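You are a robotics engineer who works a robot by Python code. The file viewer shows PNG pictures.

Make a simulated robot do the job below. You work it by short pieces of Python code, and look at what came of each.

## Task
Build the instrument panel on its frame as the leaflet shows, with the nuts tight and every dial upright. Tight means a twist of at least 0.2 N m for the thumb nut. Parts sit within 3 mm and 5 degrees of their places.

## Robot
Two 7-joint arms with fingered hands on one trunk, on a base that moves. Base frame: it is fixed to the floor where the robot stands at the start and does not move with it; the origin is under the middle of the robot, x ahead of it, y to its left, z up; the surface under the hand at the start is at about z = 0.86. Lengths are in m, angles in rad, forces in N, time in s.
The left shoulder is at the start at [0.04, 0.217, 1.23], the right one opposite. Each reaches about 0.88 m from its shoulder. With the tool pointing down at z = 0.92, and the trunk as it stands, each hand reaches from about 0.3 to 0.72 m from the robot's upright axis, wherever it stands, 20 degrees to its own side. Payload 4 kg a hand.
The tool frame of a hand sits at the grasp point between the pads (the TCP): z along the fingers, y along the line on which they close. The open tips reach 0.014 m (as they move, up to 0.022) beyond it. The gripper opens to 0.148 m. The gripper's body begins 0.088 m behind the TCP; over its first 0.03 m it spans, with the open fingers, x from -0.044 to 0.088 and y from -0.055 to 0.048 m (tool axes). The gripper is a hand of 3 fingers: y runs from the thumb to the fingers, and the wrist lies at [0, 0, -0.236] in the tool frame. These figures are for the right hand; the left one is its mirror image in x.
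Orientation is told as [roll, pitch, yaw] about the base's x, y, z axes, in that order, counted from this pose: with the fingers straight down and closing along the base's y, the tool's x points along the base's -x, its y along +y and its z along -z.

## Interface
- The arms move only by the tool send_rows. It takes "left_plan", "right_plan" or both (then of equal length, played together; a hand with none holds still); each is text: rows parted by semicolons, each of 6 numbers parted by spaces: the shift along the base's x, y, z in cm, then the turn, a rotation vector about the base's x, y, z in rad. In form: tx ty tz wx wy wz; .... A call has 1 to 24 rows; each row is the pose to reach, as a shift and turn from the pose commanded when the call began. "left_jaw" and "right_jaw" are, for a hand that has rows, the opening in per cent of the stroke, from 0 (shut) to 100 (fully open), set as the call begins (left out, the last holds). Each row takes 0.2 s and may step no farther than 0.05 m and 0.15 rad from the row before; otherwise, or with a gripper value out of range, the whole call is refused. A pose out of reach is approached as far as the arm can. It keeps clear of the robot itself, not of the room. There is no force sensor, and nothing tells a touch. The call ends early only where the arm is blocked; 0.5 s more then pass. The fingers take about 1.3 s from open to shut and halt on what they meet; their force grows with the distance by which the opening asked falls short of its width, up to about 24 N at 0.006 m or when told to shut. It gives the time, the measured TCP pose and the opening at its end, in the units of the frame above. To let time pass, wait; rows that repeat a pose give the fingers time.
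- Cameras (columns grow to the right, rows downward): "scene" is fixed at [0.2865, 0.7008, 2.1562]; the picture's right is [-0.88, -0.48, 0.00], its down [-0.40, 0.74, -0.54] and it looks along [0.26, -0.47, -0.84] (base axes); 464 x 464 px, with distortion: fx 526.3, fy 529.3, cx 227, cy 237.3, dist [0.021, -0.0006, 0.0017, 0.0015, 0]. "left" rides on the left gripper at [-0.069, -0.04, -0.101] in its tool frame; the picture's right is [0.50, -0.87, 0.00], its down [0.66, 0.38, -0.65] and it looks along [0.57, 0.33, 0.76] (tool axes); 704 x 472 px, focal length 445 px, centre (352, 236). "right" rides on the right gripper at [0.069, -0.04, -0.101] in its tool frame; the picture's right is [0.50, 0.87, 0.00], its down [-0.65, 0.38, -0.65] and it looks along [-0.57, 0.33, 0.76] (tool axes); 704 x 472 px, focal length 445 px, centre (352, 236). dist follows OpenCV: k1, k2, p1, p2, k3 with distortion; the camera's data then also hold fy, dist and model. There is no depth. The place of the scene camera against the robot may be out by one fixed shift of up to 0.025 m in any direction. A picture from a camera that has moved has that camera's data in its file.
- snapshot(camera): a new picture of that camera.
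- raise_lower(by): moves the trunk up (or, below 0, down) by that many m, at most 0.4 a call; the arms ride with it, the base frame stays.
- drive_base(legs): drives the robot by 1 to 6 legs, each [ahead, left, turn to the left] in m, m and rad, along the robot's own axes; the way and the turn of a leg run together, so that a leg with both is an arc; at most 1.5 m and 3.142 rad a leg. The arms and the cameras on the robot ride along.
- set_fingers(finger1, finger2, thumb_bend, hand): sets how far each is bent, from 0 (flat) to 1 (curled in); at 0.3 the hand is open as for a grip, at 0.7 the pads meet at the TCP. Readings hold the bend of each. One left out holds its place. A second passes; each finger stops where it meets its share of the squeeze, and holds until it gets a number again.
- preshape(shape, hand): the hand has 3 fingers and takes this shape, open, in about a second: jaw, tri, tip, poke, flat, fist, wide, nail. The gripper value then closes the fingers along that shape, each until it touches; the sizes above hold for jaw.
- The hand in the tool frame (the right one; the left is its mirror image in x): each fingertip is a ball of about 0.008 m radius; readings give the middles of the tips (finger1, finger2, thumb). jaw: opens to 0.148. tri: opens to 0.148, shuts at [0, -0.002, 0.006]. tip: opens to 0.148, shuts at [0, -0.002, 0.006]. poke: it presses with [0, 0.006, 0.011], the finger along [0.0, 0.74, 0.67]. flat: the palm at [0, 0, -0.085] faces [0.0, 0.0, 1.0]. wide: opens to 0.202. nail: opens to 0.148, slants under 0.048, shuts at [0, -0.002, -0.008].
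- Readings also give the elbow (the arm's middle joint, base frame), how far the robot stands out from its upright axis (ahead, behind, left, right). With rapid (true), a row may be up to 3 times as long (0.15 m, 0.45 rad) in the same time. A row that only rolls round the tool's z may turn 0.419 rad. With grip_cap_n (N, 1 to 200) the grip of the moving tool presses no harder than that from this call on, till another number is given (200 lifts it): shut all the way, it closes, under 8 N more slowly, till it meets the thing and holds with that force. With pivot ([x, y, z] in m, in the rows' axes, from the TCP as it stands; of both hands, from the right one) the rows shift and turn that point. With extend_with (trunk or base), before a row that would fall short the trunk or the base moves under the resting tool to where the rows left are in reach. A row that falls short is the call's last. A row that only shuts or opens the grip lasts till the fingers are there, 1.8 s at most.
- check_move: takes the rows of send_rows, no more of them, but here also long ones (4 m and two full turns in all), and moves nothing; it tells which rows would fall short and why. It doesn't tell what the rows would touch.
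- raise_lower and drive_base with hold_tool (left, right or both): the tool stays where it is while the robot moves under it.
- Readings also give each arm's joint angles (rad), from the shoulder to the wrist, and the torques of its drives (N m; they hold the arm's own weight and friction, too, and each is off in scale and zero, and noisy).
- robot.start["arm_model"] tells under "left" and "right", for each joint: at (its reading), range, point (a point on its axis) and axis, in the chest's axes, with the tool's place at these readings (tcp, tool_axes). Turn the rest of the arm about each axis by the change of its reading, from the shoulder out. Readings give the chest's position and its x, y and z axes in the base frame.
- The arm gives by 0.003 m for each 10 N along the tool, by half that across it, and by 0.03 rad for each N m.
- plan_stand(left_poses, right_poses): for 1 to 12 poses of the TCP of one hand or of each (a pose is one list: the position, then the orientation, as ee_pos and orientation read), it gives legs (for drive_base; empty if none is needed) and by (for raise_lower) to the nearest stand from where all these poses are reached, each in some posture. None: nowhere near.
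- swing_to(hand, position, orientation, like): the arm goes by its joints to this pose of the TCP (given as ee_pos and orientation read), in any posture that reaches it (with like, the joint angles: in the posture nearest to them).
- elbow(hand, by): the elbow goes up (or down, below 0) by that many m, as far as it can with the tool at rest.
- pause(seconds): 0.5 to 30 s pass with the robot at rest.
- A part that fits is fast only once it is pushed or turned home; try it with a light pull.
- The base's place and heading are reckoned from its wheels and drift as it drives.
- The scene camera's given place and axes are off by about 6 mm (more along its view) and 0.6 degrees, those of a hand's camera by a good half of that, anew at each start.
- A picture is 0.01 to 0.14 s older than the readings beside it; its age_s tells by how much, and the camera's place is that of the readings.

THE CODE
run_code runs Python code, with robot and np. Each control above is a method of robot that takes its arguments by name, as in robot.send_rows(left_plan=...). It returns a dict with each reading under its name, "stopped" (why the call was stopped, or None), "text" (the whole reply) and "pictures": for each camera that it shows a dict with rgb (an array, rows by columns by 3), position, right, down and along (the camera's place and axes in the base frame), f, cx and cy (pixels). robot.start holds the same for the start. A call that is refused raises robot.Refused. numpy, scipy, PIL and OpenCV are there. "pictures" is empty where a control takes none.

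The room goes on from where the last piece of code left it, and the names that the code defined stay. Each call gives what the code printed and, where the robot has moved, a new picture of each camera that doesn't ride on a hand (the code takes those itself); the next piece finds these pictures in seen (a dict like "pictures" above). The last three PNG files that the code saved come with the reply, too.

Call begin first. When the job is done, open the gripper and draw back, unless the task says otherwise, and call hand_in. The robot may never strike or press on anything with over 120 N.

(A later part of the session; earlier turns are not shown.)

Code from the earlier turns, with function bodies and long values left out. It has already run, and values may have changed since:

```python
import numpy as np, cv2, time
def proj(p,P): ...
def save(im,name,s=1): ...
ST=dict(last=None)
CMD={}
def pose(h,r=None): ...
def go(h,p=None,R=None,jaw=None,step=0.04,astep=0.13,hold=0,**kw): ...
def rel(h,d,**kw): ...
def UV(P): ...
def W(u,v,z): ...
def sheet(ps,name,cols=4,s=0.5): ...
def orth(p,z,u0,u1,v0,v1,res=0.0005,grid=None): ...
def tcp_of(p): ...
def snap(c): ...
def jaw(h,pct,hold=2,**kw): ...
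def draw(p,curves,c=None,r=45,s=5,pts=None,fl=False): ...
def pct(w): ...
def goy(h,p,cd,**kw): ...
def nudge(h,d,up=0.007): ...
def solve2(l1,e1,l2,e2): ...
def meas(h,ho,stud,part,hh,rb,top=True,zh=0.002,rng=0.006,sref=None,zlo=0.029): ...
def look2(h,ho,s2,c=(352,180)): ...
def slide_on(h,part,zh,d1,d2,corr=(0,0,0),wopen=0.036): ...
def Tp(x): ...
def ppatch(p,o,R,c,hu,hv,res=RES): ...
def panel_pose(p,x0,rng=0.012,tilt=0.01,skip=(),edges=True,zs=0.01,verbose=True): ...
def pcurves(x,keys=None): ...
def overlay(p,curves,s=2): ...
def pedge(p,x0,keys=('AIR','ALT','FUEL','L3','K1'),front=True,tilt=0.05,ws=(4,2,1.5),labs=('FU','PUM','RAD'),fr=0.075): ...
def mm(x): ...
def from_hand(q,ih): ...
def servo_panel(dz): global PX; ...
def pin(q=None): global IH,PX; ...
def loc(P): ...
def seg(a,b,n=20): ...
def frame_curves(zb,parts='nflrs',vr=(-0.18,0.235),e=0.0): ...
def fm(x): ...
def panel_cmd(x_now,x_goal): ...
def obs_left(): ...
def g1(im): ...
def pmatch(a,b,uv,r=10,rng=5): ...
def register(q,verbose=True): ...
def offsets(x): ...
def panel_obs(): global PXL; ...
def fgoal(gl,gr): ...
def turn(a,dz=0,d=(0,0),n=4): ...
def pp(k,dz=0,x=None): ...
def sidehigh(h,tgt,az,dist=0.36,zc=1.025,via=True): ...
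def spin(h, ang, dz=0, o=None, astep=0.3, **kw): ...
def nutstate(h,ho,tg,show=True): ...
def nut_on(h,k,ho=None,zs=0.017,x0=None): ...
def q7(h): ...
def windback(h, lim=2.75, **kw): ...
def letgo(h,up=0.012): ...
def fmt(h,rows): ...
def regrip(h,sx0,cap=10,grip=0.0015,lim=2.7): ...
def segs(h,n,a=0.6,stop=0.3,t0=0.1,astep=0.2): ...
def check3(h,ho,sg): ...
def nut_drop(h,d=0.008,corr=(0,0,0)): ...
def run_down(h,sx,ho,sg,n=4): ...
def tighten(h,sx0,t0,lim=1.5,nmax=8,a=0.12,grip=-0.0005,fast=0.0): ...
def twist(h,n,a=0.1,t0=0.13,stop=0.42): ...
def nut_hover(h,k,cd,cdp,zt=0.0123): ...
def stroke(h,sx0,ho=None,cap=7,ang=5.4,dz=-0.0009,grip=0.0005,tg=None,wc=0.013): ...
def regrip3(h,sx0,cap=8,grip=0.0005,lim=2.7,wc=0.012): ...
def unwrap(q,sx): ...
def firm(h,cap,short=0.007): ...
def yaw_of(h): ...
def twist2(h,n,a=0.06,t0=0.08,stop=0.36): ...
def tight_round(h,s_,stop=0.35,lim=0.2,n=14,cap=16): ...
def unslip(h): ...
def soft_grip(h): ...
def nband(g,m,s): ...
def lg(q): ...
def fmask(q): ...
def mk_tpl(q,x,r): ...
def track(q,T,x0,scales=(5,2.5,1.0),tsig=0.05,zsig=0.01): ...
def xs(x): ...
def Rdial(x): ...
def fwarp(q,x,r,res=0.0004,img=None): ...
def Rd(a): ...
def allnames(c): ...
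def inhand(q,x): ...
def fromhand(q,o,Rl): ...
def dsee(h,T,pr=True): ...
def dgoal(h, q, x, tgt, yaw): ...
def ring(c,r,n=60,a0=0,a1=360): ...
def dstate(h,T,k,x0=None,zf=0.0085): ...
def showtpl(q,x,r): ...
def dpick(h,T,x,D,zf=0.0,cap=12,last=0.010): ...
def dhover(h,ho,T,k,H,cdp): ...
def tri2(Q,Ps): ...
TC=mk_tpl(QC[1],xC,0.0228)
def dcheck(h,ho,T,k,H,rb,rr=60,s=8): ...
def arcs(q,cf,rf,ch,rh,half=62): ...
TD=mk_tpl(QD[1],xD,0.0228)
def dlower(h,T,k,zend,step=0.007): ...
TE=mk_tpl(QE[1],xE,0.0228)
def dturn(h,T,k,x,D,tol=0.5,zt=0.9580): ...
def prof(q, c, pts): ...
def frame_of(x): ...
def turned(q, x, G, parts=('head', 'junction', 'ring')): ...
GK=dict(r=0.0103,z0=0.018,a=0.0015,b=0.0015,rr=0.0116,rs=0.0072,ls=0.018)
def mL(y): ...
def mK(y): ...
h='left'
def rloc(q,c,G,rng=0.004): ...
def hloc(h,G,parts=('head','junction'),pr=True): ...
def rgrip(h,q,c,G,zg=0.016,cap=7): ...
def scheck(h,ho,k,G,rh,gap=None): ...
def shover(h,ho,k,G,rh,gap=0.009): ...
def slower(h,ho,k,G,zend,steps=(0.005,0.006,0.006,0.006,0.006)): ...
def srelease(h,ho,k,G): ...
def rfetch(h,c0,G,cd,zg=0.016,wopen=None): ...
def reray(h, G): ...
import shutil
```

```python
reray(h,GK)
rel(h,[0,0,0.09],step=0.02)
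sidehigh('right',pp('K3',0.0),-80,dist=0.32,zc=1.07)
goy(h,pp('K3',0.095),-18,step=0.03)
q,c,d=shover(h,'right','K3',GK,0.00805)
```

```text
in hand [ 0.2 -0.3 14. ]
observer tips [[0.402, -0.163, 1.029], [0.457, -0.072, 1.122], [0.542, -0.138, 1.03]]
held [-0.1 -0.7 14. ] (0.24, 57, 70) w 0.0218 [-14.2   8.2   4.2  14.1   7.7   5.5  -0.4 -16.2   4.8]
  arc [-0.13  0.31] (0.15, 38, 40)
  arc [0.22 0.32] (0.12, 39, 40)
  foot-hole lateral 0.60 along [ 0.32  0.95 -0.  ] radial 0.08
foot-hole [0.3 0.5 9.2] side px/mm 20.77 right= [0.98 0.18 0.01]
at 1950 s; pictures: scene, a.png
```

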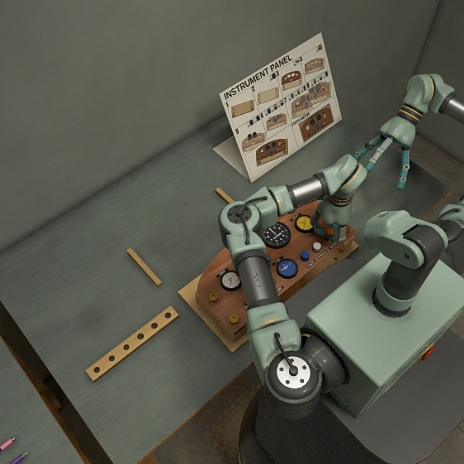

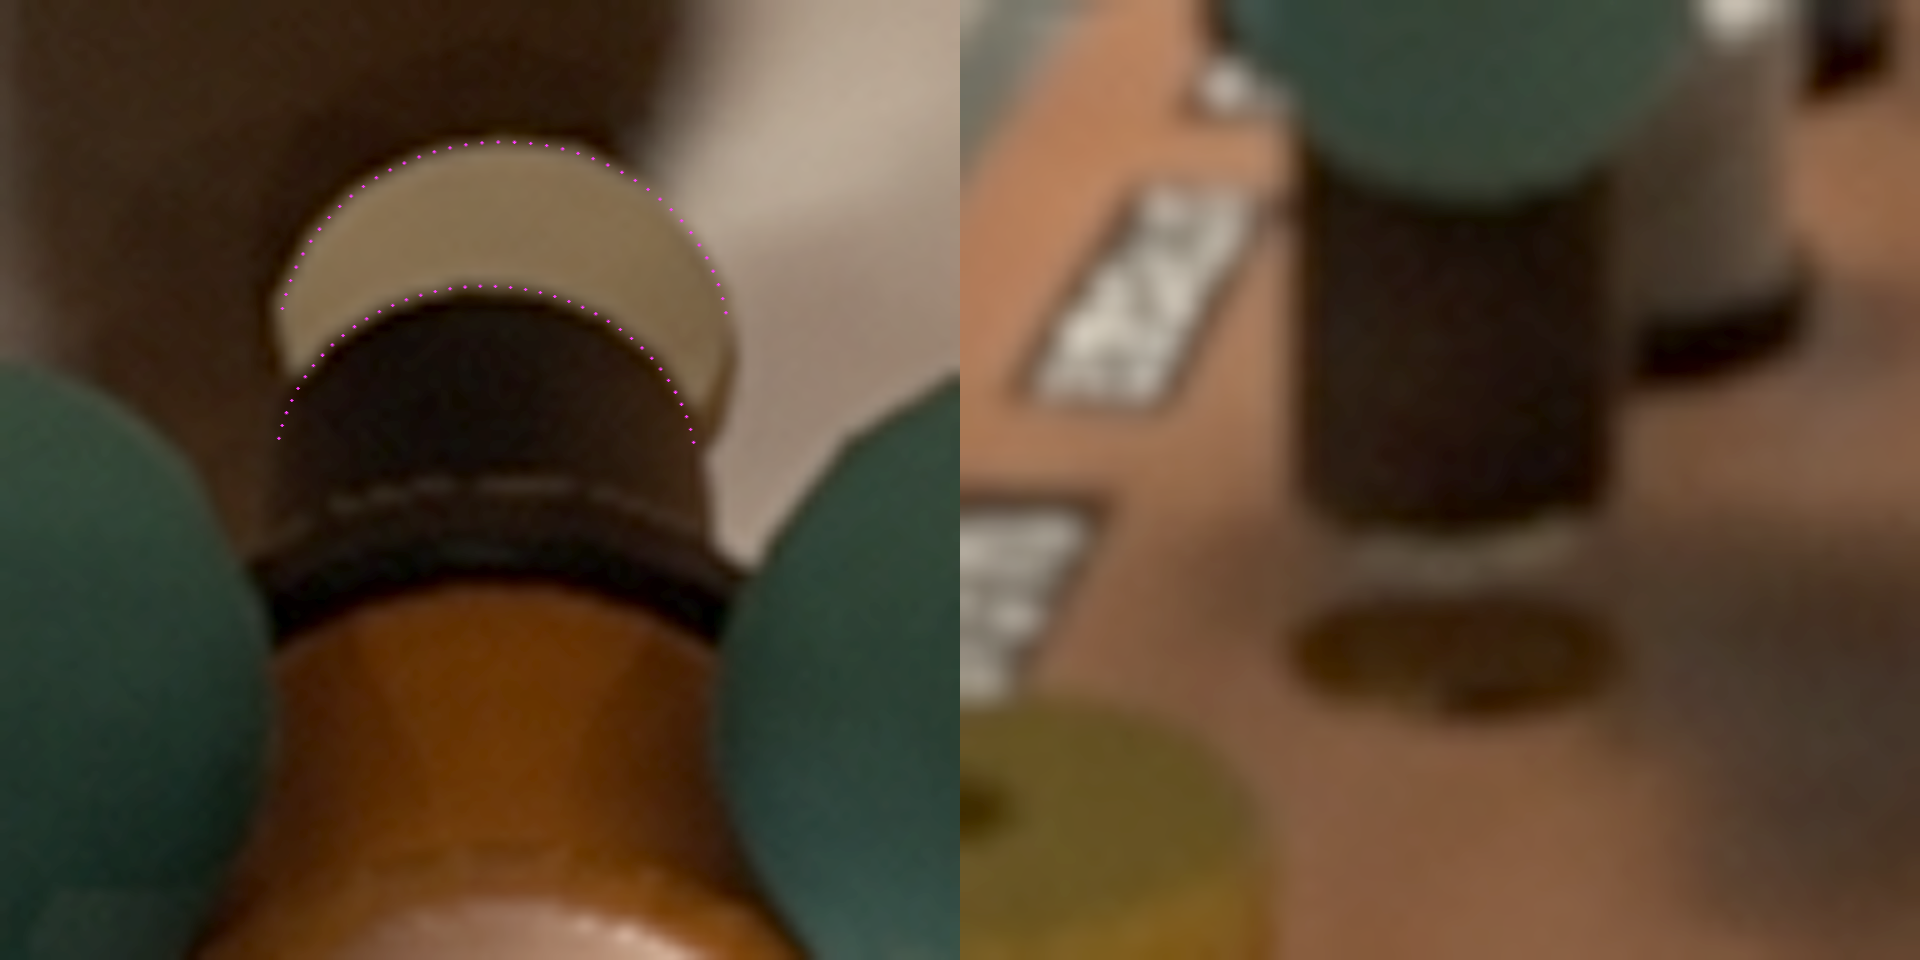

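```python
nudge(h,W(0.0001,-0.0006,-0.0052)); q,c,d=scheck(h,'right','K3',GK,0.00805)
```

```text
arc [0.14 0.63] (0.23, 40, 40)
  arc [0.11 0.64] (0.12, 39, 40)
  foot-hole lateral 0.26 along [ 0.31  0.95 -0.  ] radial 0.41
foot-hole [0.5 0.1 4.9] side px/mm 20.75 right= [0.98 0.18 0.01]
at 1951 s; pictures: scene, a.png
```

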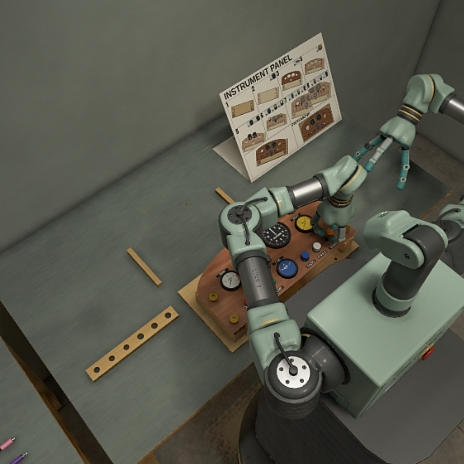

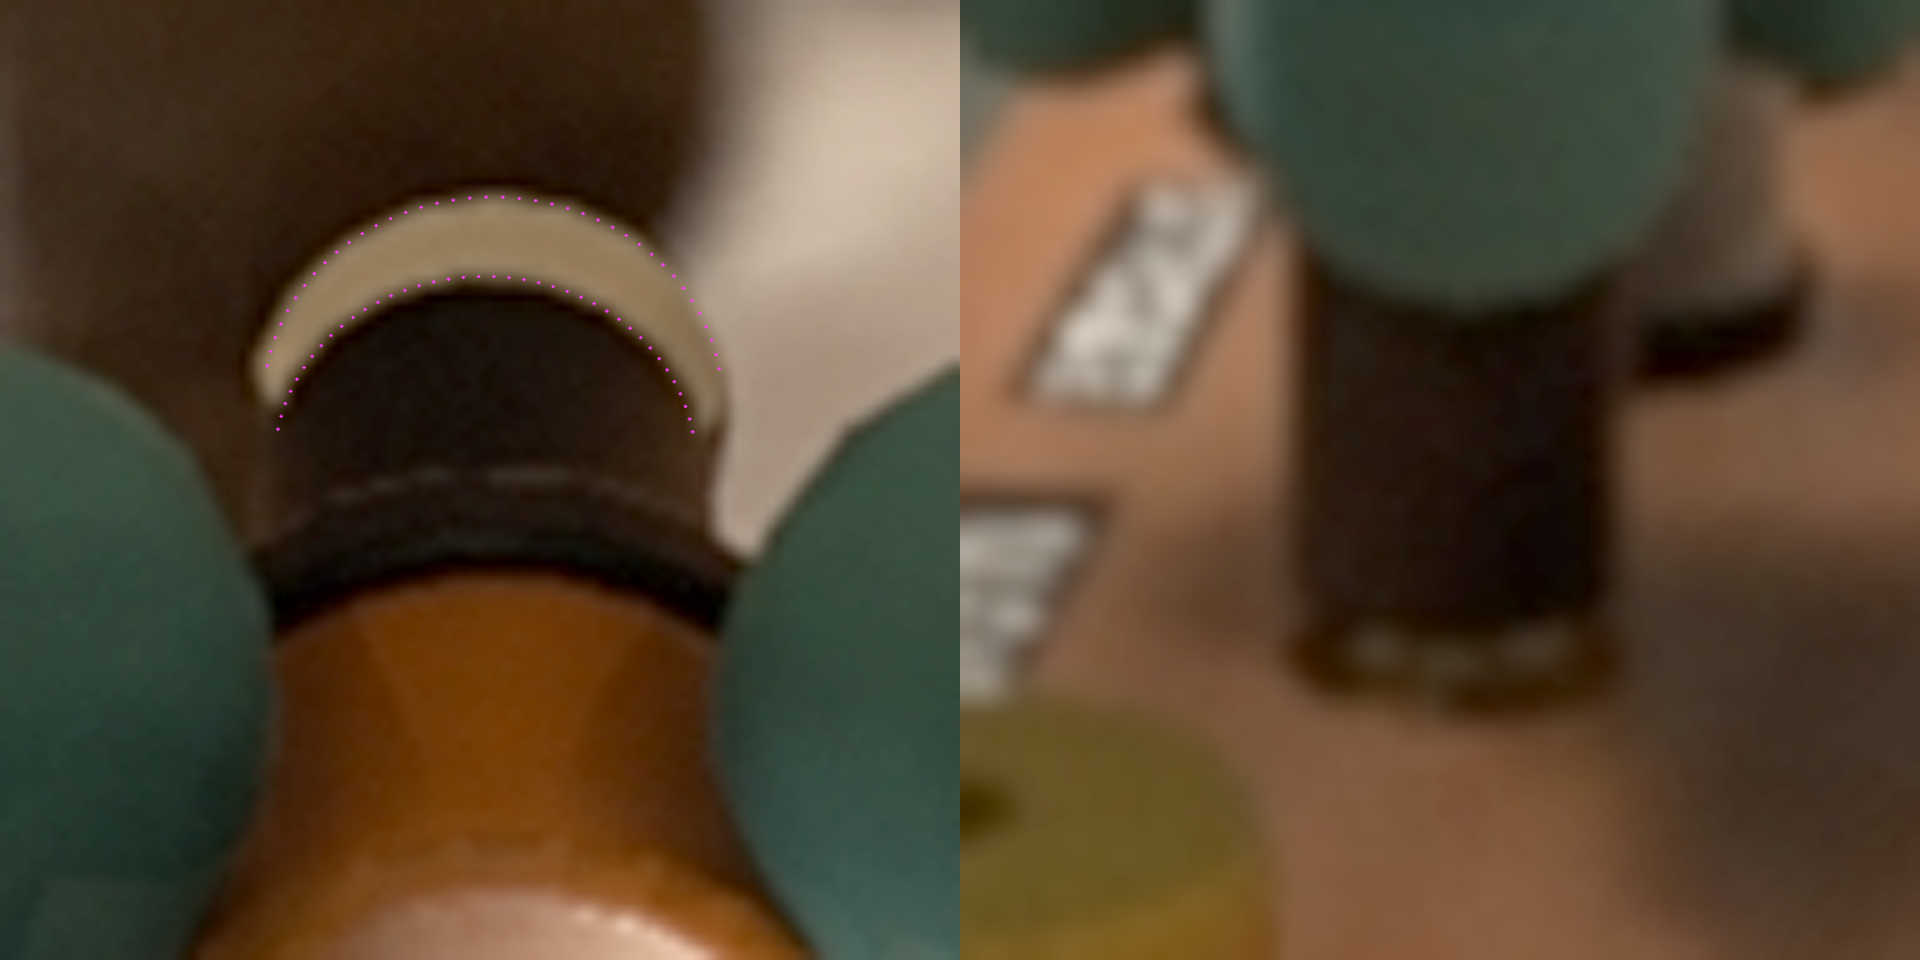

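```python
slower(h,'right','K3',GK,0.9425+0.0152)
```

```text
held [-0.6 -0.6 14. ] (0.31, 57, 70) w 0.0194 [-11.9   6.4   3.8  11.6   7.2   4.6  -0.2 -12.4   4.3]
    z 0.9743 lag 0.2 [15.45, -2.7, 5.77, 0.57, -0.16, -0.14, 0.1]
held [-0.7 -0.8 14. ] (0.33, 53, 70) w 0.0189 [-11.9   6.4   3.8  11.6   7.2   4.6  -0.2 -12.4   4.3]
    z 0.9691 lag 1.0 [15.33, -2.65, 5.9, 0.47, -0.46, -0.39, 0.1]
held [-0.6 -0.7 14. ] (0.38, 50, 70) w 0.019 [-11.9   6.4   3.8  11.6   7.2   4.6  -0.2 -12.4   4.3]
    z 0.9622 lag 0.0 [15.17, -2.89, 5.88, 0.67, -0.43, -0.38, 0.15]
held [-0.6 -0.6 14. ] (0.4, 46, 70) w 0.019 [-11.9   6.4   3.8  11.6   7.2   4.6  -0.2 -12.4   4.3]
    z 0.9578 lag 0.1 [15.08, -2.38, 5.73, 1.49, -0.24, -0.19, 0.2]
at 1955 s; pictures: scene, a.png
```

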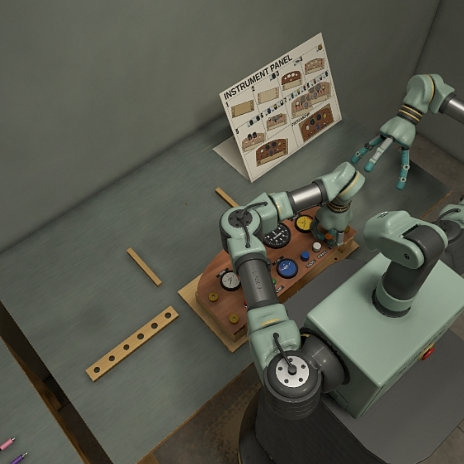

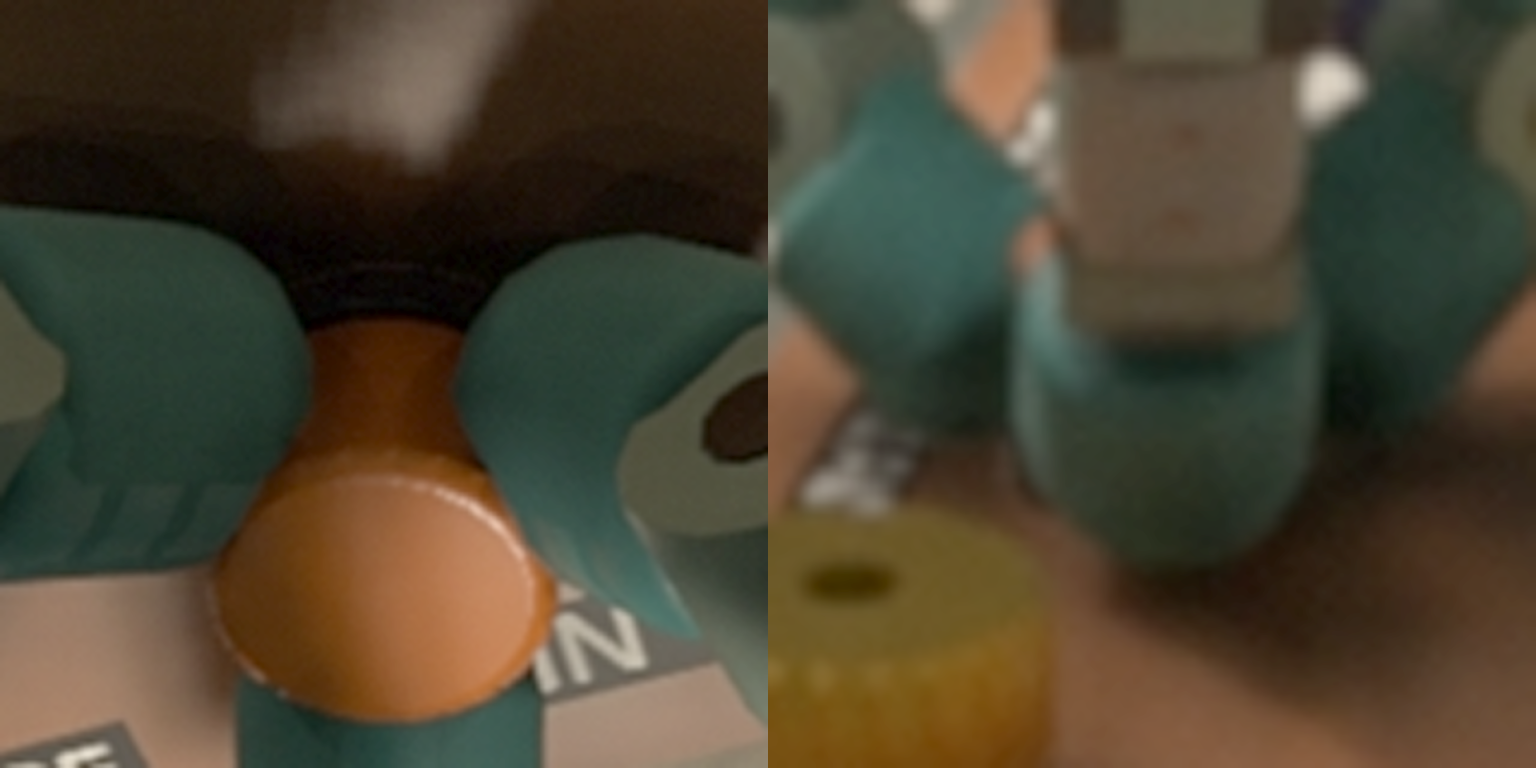

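```python
srelease(h,'right','K3',GK); shutil.copy('a.png','b.png')
rel(h,[0,0,0.09],step=0.02); goy(h,W(0.52,0.50,1.12),0,step=0.04)
sidehigh('right',W(0.46,0.10,0.945),-62,dist=0.30,zc=0.99)
ql=snap('right'); print(UV(np.array(ql['position'])))
save(draw(ql,[],(352,236),352,2.4,fl=True)[500:1400],'a')
```

```text
part [0.435  0.0595 0.9423] rel [-0.3 -0.4 44.9] (0.27, 65, 70) 0.17
off [ 0.2 -0.8  0. ]
observer tips [[0.488, -0.105, 0.949], [0.513, -0.001, 1.042], [0.613, -0.038, 0.95]]
[ 0.6045 -0.1673  0.9887]
at 1969 s; pictures: scene, b.png, a.png
```

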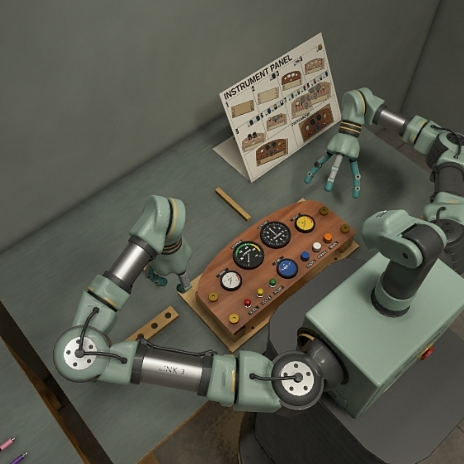

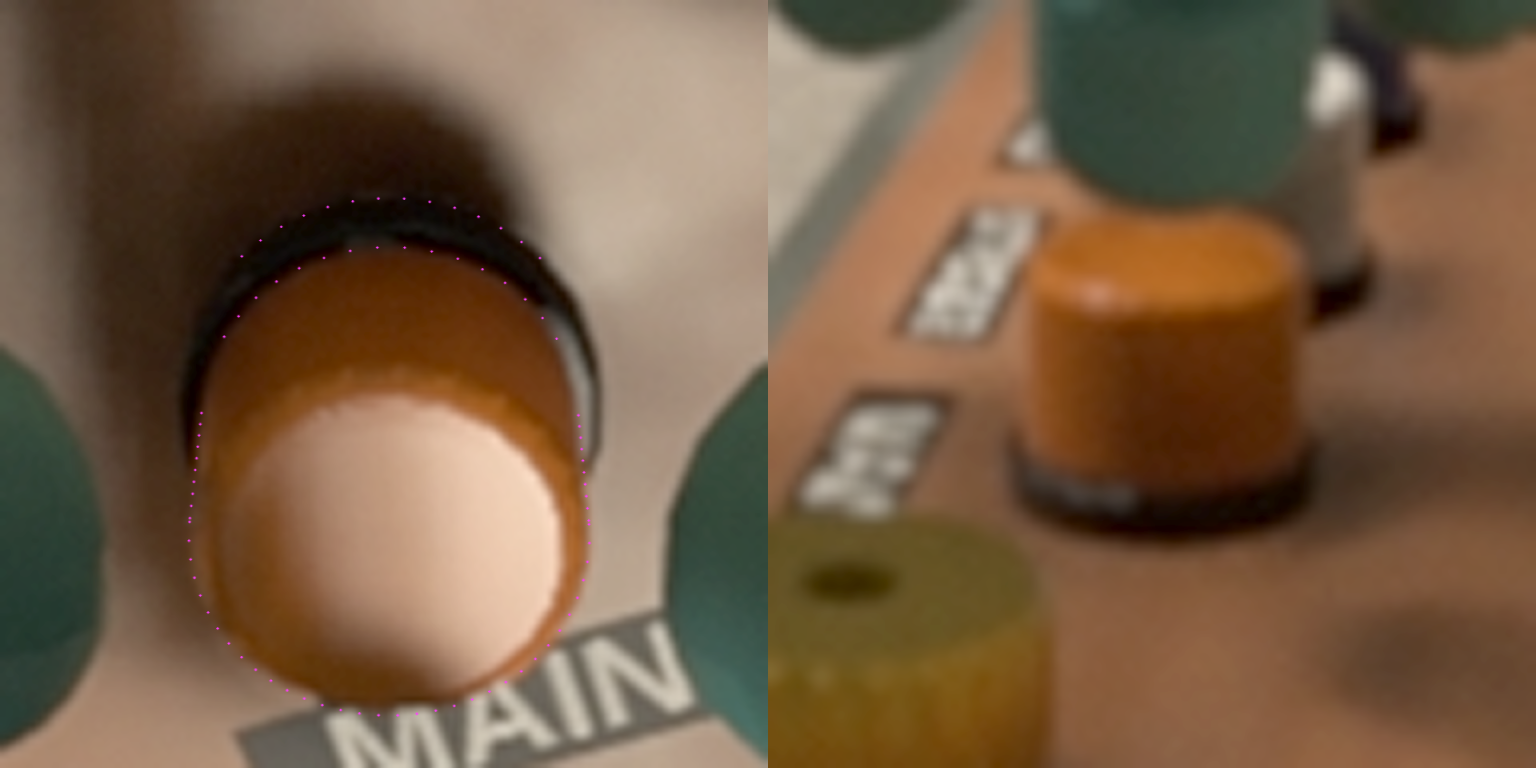

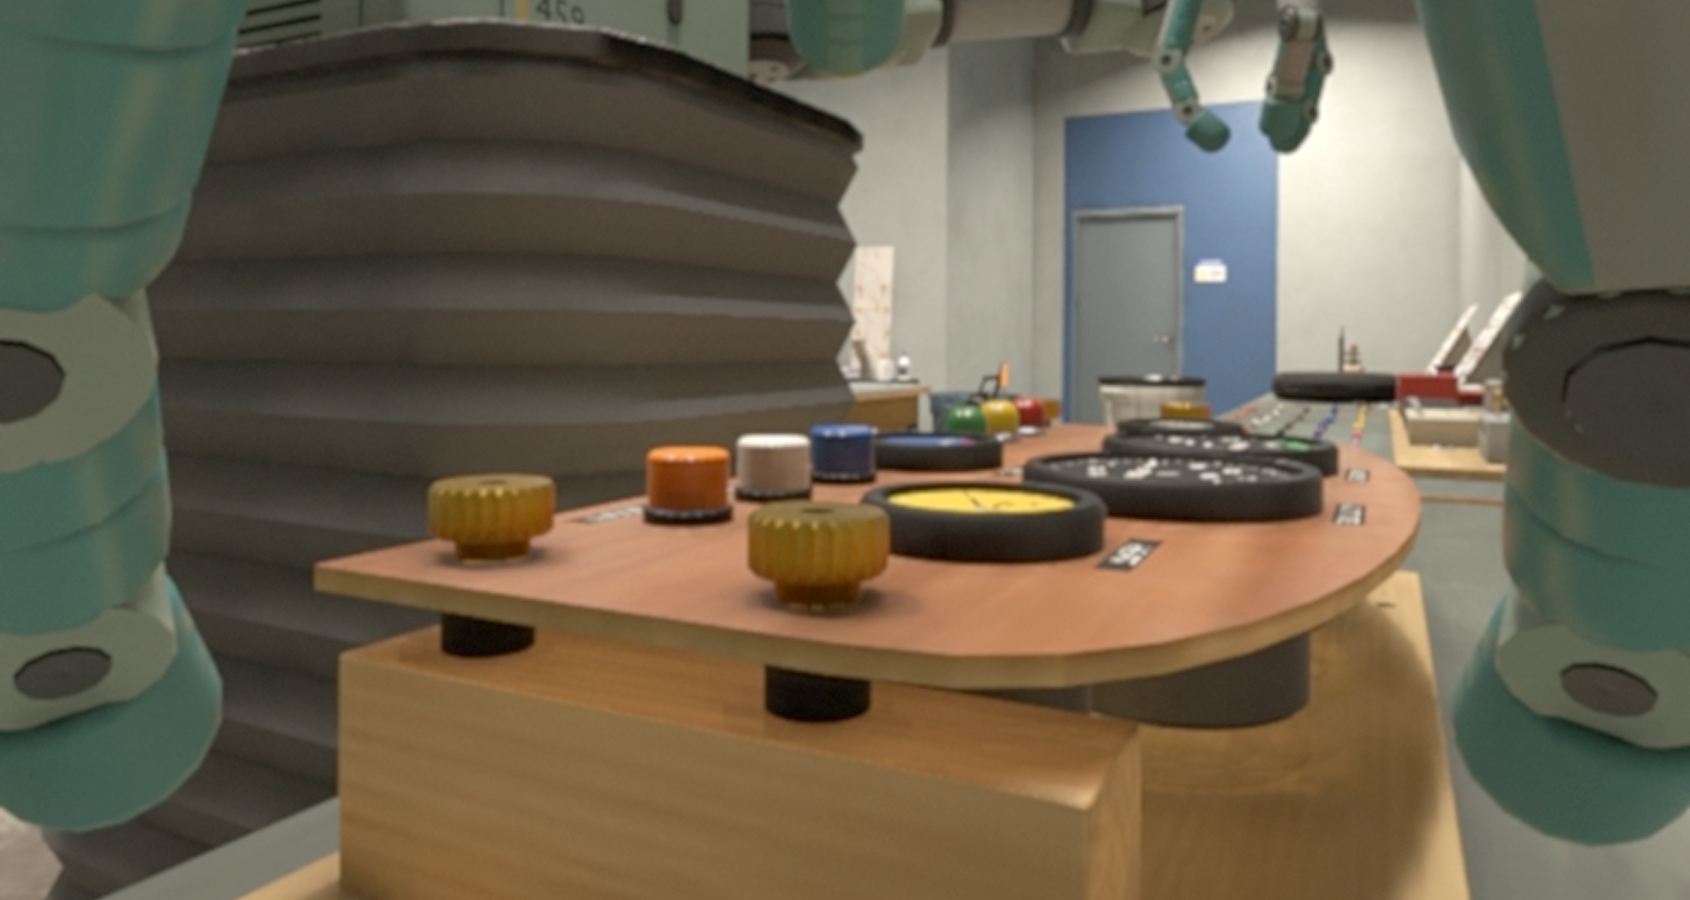

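```python
rel('right',W(0.025,-0.045,0.0),step=0.02)
h='left'
goy(h,pp('K3',0.10),102,step=0.03); go(h,pp('K3',0.045),step=0.015)
q=snap(h); c=rloc(q,pp('K3',0),GK,0.003)
d=c-tcp_of(q)[0]; rel(h,[d[0],d[1],d[2]+0.017],step=0.004)
def sidek(k,r=28,s=10): ql=snap('right'); return draw(ql,[],proj(ql,pp(k,0.008)),r,s,fl=True)
ims=[sidek('K3')]
for w_,c_ in [(0.024,5),(0.020,5),(0.015,6)]: jaw(h,pct(w_),hold=3,grip_cap_n=c_)
ims.append(sidek('K3')); print(ST['last'][h+'_joint torques'],ST['last'][h+'_width'],pose(h)[0][2])
rel(h,[0,0,0.0025],step=0.001,free=False); ims.append(sidek('K3')); print(ST['last'][h+'_joint torques'],ST['last'][h+'_width'],pose(h)[0][2])
sheet(ims,'a',3,1)
```

```text
part [0.4351 0.0589 0.9423] rel [ 1.7 -0.3 44.8] (0.15, 68, 70) 0.22
[15.46, -2.74, 5.93, 1.42, -0.09, 0.13, 0.15] 0.0169 0.9585
[17.22, -3.16, 7.54, 2.0, 0.16, 0.36, 0.2] 0.0165 0.9592
at 1980 s; pictures: scene, a.png
```

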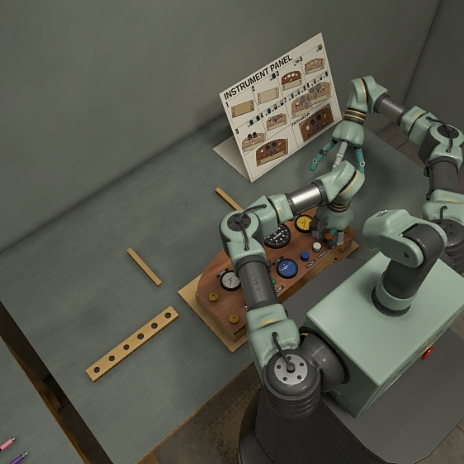

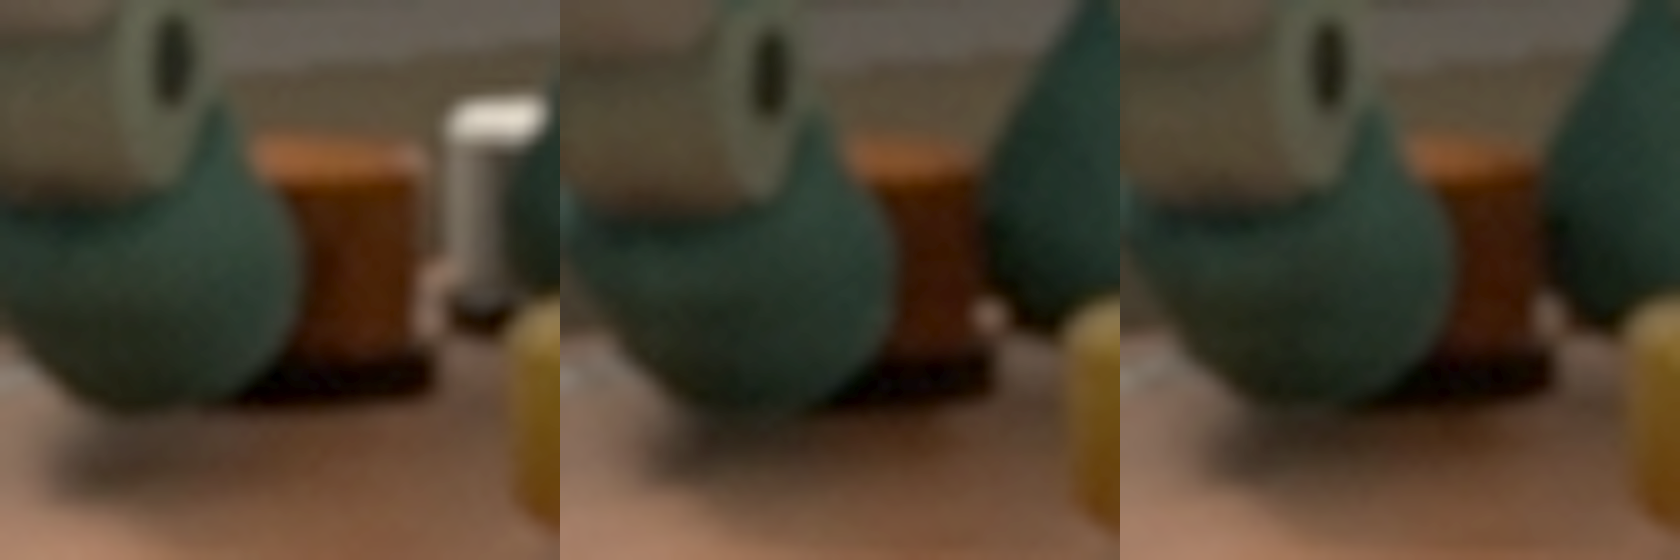

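```python
rel(h,[0,0,0.0015],step=0.001,free=False); ims.append(sidek('K3')); print(ST['last'][h+'_joint torques'],ST['last'][h+'_width'],pose(h)[0][2],CMD[h][0][2])
sheet(ims[1:],'a',3,1)
```

```text
[15.97, -3.47, 5.92, 1.02, 0.06, 0.2, 0.09] 0.016 0.9638 0.9634632310855848
at 1981 s; pictures: scene, a.png
```

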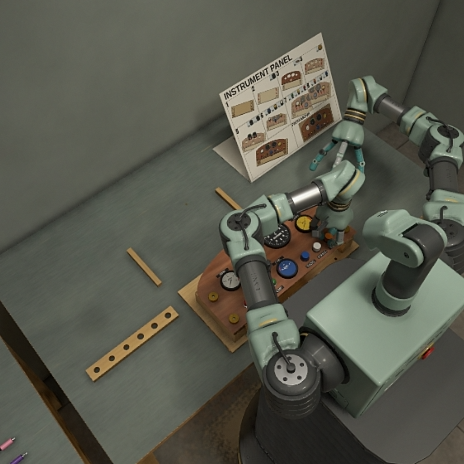

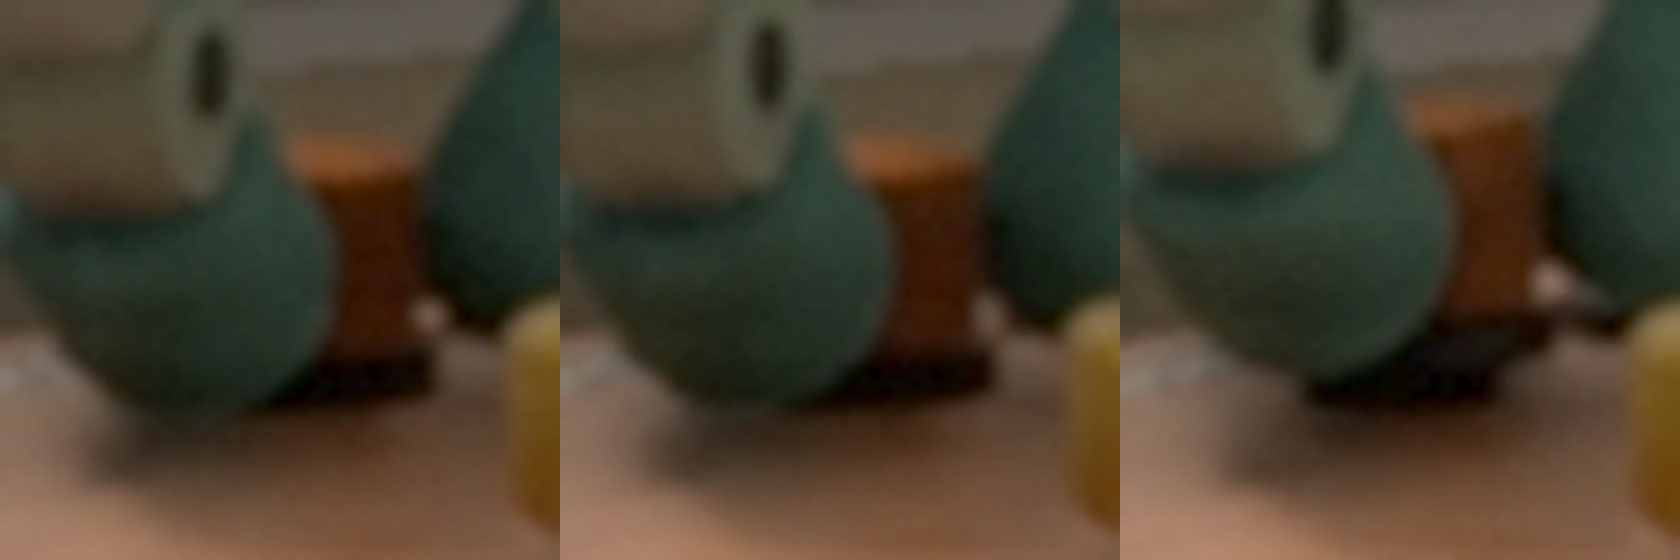

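```python
ims=[]
for dz in [-0.002,-0.002,-0.0015,-0.001]:
    rel(h,[0,0,dz],step=0.001,free=False); print(dz,ST['last'][h+'_joint torques'],'z',pose(h)[0][2],'lag',round((pose(h)[0][2]-CMD[h][0][2])*1000,1)); ims.append(sidek('K3',28,8))
for dz in [0.0025,0.0015]:
    rel(h,[0,0,dz],step=0.001,free=False); print(dz,ST['last'][h+'_joint torques'],'z',pose(h)[0][2],'lag',round((pose(h)[0][2]-CMD[h][0][2])*1000,1)); ims.append(sidek('K3',28,8))
sheet(ims,'a',3,1)
```

```text
-0.002 [15.16, -2.35, 5.75, 1.56, -0.04, 0.19, 0.17] z 0.9618 lag 0.3
-0.002 [14.73, -3.21, 5.17, 1.73, 0.08, 0.17, 0.18] z 0.9592 lag -0.3
-0.0015 [14.88, -2.63, 5.23, 1.7, -0.11, 0.06, 0.19] z 0.9578 lag -0.2
-0.001 [14.45, -2.61, 5.0, 1.66, -0.03, 0.17, 0.18] z 0.9577 lag 0.7
0.0025 [16.0, -2.88, 5.97, 1.64, 0.02, 0.25, 0.19] z 0.9593 lag -0.2
0.0015 [15.75, -2.69, 5.91, 1.76, -0.09, 0.24, 0.18] z 0.9613 lag 0.3
at 1985 s; pictures: scene, a.png
```

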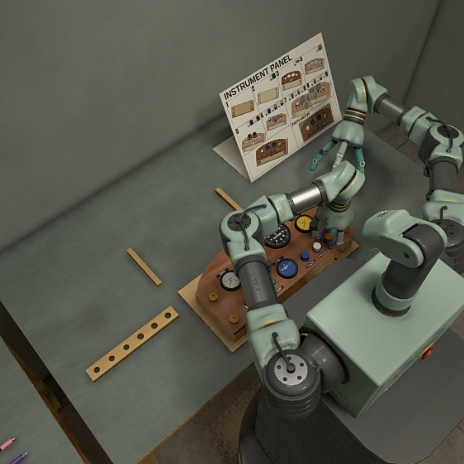

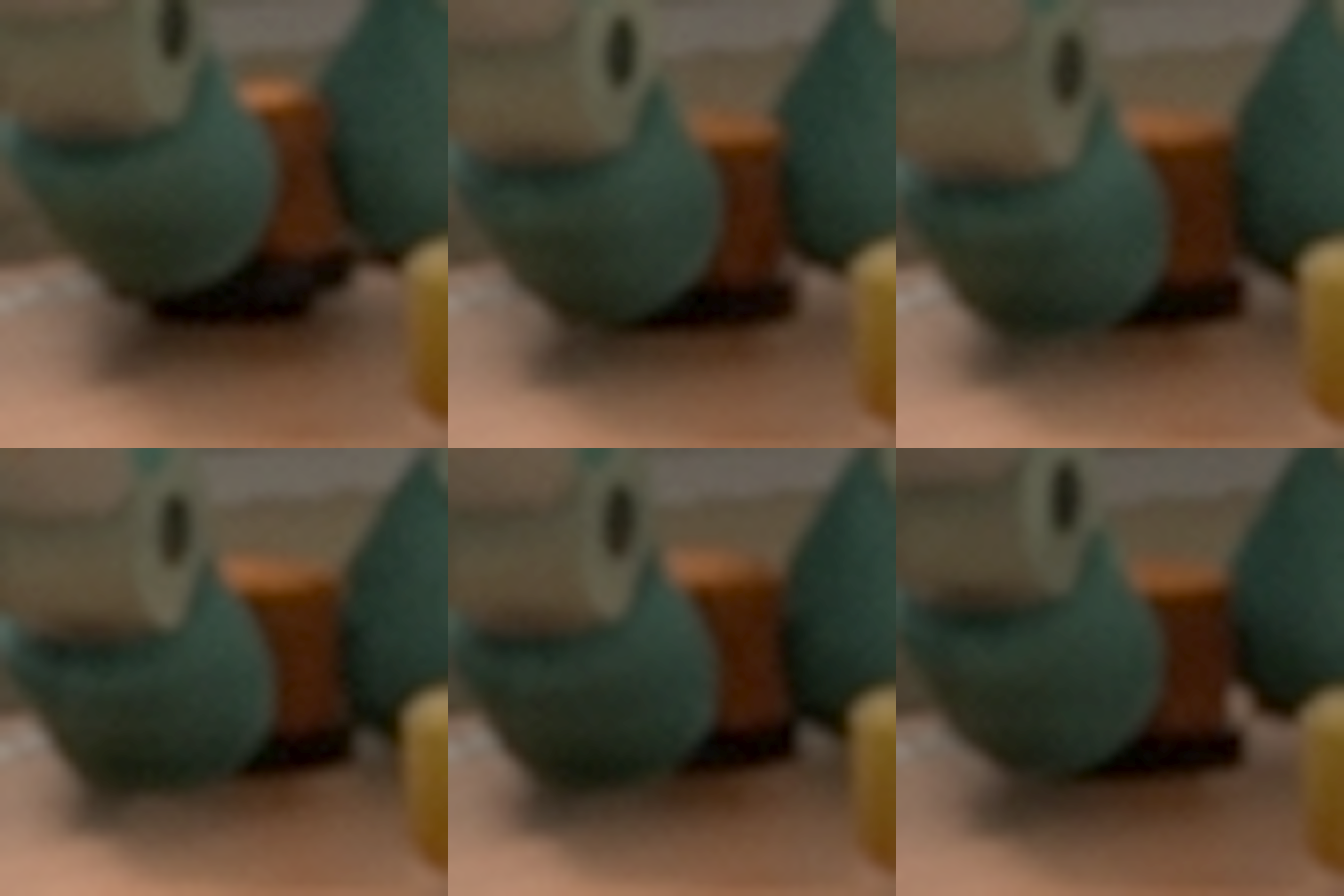

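```python
def press(h,ztop,depth=0.004):
    # fingertips shut; come down to the top of the part, then go on by 'depth' (3 mm is about 10 N)
    go(h,np.r_[CMD[h][0][:2],ztop+0.018],step=0.005)
    lag0=pose(h)[0][2]-CMD[h][0][2]; t0=np.array(ST['last'][h+'_joint torques'])
    for i in range(14):
        rel(h,[0,0,-0.0015],step=0.0015,free=False); lag=pose(h)[0][2]-CMD[h][0][2]
        if lag>depth-0.0005: break
    print('  pressed at z',pose(h)[0][2],'lag',round(lag*1000,1),'dtq',(np.array(ST['last'][h+'_joint torques'])-t0).round(1),ST['last'][h+'_width'])
jaw(h,pct(0.030),hold=3); rel(h,[0,0,0.03],step=0.005)
q=snap(h); c=rloc(q,pp('K3',0),GK,0.003); d=c-tcp_of(q)[0]; rel(h,[d[0],d[1],0],step=0.004)
jaw(h,pct(0.004),hold=5,grip_cap_n=8); ims=[sidek('K3',28,8)]
press(h,0.9425+0.0185); ims.append(sidek('K3',28,8))
rel(h,[0,0,0.015],step=0.003,free=False); ims.append(sidek('K3',28,8))
jaw(h,pct(0.030),hold=3); q=snap(h); c=rloc(q,c,GK,0.002); d=c-tcp_of(q)[0]; rel(h,[d[0],d[1],d[2]+0.017],step=0.004)
for w_,c_ in [(0.024,5),(0.019,5),(0.008,6)]: jaw(h,pct(w_),hold=3,grip_cap_n=c_)
ims.append(sidek('K3',28,8)); print(ST['last'][h+'_joint torques'],ST['last'][h+'_width'],round((pose(h)[0][2]-CMD[h][0][2])*1000,1))
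rel(h,[0,0,0.0018],step=0.001,free=False); ims.append(sidek('K3',28,8)); print(ST['last'][h+'_joint torques'],ST['last'][h+'_width'],round((pose(h)[0][2]-CMD[h][0][2])*1000,1))
rel(h,[0,0,-0.0025],step=0.001,free=False); ims.append(sidek('K3',28,8))
sheet(ims,'a',3,1)
```

```text
part [0.4357 0.0601 0.9423] rel [-0.4  0.6 49.2] (0.21, 67, 70) 0.222
  pressed at z 0.9745 lag 4.5 dtq [-3.4  0.4 -3.   0.1  0.5  0.6 -0. ] 0.0028
part [0.4361 0.0593 0.9423] rel [ 0.5 -0.6 42.4] (0.22, 68, 70) 0.216
[15.74, -3.21, 5.76, 1.23, -0.03, 0.25, 0.15] 0.0202 0.7
[16.44, -3.2, 6.44, 1.82, 0.12, 0.36, 0.2] 0.0206 -1.0
at 2005 s; pictures: scene, a.png
```

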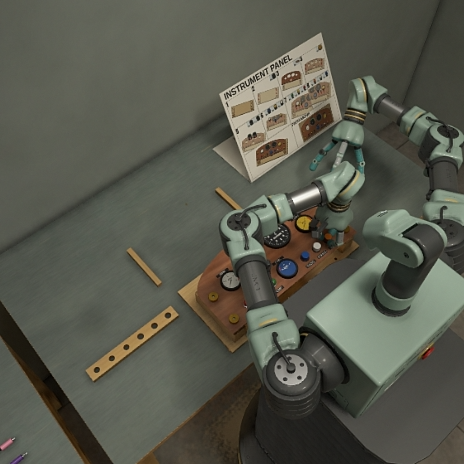

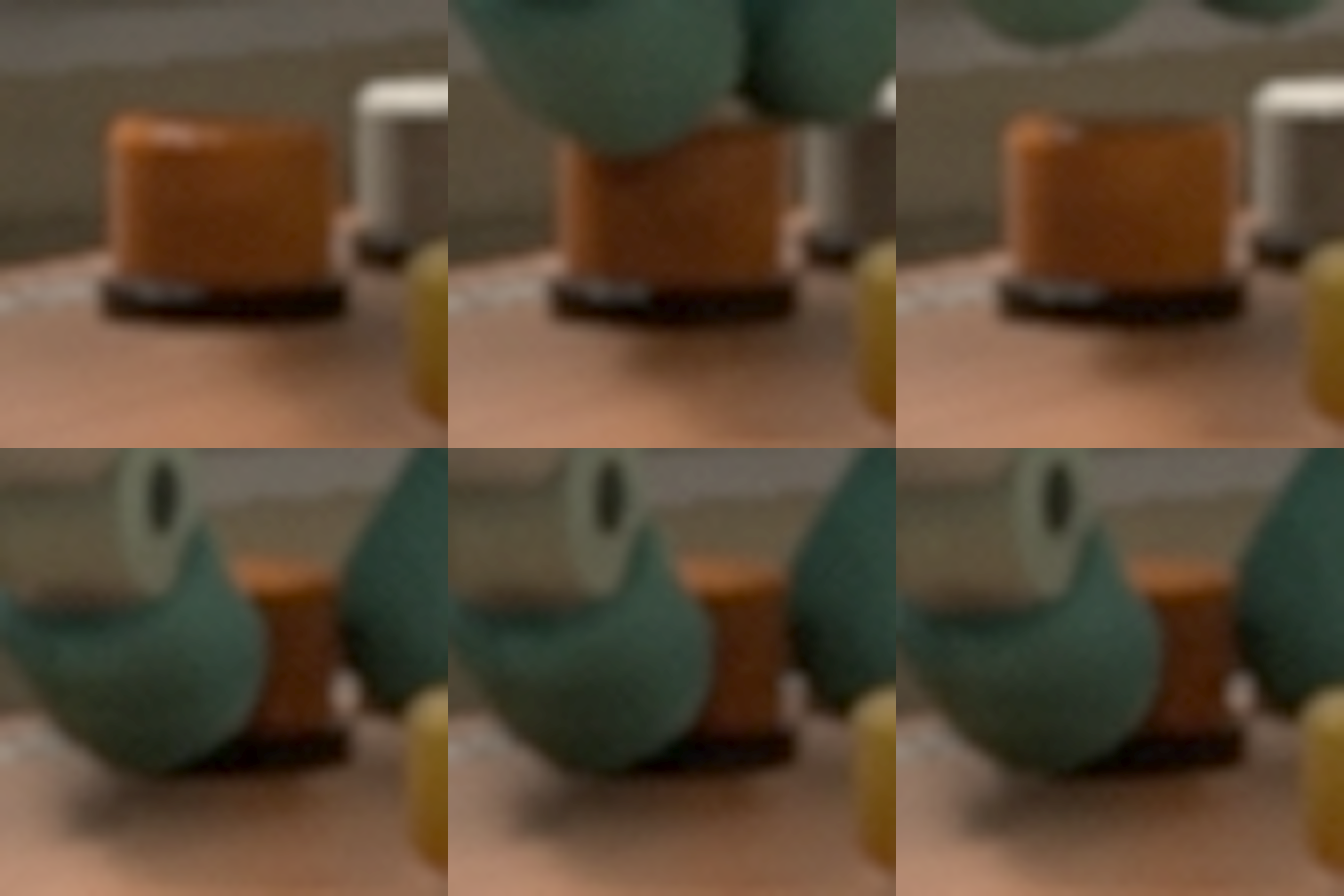

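```python
jaw(h,pct(0.030),hold=3); rel(h,[0,0,0.06],step=0.008)
rel('right',[0,0,0.12],step=0.03); goy('right',W(0.52,-0.22,1.14),-60,step=0.04)
def dpress(h,T,k,cd):
    goy(h,pp(k,0.075),cd,step=0.03,jaw=pct(0.070)); go(h,pp(k,0.045),step=0.01)
    q,x,xr=dstate(h,T,k); d=x[:3]-tcp_of(q)[0]; rel(h,[d[0],d[1],0],step=0.004); p0=CMD[h][0].copy()
    jaw(h,pct(0.038),hold=4); press(h,0.9425+0.010,0.0045)
    rel(h,[0,0,0.012],step=0.003,free=False); go(h,p0,step=0.01,jaw=pct(0.070),hold=3)
    q,x,xr=dstate(h,T,k); rel(h,[0,0,0.035],step=0.012)
dpress(h,TE,'HEAT',20); dpress(h,TD,'FUEL',0); dpress(h,TC,'RPM',-20)
```

```text
few labels []
HEAT offset [ 2.  -0.5 11. ] yaw vs panel 0.7 (panel 1.2 False) [0.5124 0.0726 0.9533] yaw 1.9 tilt 0.6 -3.0 ncc 0.741 vis 1.0
  pressed at z 0.9679 lag 4.9 dtq [-3.1  0.2 -2.4 -0.4 -0.2 -0.4 -0. ] 0.0394
few labels []
HEAT offset [ 0.7 -1.8  9.3] yaw vs panel 0.1 (panel 1.2 False) [0.5111 0.0712 0.9516] yaw 1.3 tilt 0.1 -0.7 ncc 0.824 vis 1.0
few labels ['PUM']
FUEL offset [ 0.5 -1.2  8.5] yaw vs panel -0.3 (panel 1.2 False) [0.4381 0.2074 0.9507] yaw 0.9 tilt -0.0 0.4 ncc 0.941 vis 1.0
  pressed at z 0.9688 lag 5.8 dtq [-3.2  0.  -2.6 -1.  -0.2 -0.2  0. ] 0.038
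few labels ['PUM']
FUEL offset [-0.9 -1.4  8.4] yaw vs panel -0.3 (panel 1.2 False) [0.4367 0.2072 0.9506] yaw 0.9 tilt -0.0 0.3 ncc 0.938 vis 1.0
few labels []
RPM offset [-0.7 -0.5  7.7] yaw vs panel -0.8 (panel 1.2 False) [0.5039 0.3464 0.9498] yaw 0.4 tilt 0.3 0.1 ncc 0.963 vis 1.0
  pressed at z 0.9677 lag 4.7 dtq [-2.9 -1.2 -1.8 -0.8 -0.2 -0.3 -0.1] 0.0384
few labels []
RPM offset [-1.1 -0.8  8.2] yaw vs panel -0.8 (panel 1.2 False) [0.5035 0.3461 0.9503] yaw 0.4 tilt 0.2 0.1 ncc 0.956 vis 1.0
at 2053 s; pictures: scene
```

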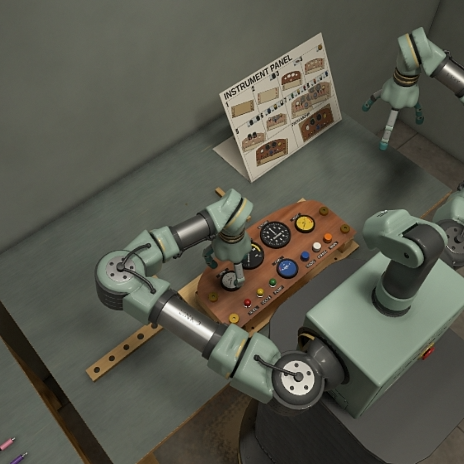

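```python
import inspect
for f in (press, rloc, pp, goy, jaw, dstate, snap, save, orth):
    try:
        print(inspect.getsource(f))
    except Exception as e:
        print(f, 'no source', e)
print(pose('left'), pose('right'))
ql=snap('left'); qr=snap('right')
from PIL import Image
Image.fromarray(ql['rgb']).save('l.png'); Image.fromarray(qr['rgb']).save('r.png')
qs=snap('scene'); Image.fromarray(qs['rgb']).resize((928,928),Image.LANCZOS).save('s.png')
```

```text
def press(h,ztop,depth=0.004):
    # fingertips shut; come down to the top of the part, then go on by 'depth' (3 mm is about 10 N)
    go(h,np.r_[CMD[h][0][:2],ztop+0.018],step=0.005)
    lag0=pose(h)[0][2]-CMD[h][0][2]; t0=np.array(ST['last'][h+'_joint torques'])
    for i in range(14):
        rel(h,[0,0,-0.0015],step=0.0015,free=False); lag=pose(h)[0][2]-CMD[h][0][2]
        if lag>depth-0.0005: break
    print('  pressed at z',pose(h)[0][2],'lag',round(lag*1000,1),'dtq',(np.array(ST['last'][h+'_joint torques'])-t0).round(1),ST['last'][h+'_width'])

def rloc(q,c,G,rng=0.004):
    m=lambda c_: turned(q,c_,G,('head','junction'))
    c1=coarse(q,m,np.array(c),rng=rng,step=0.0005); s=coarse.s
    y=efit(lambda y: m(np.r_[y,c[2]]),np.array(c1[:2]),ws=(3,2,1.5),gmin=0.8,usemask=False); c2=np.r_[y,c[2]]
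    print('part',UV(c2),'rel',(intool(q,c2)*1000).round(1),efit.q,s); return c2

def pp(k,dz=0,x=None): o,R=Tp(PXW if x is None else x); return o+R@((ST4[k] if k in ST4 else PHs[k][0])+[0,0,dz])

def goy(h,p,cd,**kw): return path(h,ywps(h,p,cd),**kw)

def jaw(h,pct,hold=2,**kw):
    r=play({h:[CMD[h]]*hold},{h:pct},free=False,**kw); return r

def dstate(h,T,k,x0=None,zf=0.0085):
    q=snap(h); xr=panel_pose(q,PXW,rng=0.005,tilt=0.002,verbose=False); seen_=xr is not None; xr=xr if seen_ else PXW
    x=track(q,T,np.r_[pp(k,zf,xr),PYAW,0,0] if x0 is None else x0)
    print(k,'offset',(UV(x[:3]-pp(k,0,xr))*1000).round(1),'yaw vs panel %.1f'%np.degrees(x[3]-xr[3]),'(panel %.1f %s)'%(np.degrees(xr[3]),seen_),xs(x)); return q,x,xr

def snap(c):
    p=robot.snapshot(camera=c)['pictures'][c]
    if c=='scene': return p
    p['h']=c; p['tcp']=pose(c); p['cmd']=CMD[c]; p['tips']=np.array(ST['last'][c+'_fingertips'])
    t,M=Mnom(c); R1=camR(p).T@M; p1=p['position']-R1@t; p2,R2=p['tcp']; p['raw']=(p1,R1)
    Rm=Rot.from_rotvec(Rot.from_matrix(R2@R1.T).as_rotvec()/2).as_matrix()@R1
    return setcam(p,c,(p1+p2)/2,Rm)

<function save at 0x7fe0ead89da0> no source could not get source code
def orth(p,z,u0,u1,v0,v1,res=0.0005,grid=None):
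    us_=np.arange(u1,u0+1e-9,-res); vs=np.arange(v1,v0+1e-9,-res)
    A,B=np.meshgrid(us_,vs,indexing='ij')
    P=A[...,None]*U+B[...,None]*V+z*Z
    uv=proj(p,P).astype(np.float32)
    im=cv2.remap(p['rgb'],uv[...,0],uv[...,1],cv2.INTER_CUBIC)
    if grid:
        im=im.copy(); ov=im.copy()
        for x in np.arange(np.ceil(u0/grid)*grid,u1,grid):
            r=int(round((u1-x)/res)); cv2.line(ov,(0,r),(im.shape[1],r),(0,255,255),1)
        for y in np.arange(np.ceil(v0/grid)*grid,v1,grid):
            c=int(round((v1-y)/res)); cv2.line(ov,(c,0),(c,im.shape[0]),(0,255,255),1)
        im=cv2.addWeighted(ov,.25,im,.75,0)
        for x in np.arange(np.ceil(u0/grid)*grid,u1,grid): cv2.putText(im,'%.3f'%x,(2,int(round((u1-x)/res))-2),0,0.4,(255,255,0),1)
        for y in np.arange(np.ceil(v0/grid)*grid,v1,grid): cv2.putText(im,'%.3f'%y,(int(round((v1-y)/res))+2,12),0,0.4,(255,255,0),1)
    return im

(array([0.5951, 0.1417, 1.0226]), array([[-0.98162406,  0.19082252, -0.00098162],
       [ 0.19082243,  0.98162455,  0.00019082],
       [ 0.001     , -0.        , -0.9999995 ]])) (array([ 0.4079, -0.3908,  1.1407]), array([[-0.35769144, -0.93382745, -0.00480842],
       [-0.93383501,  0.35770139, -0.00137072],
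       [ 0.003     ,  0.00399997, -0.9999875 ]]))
at 2053 s; pictures: l.png, r.png, s.png
```

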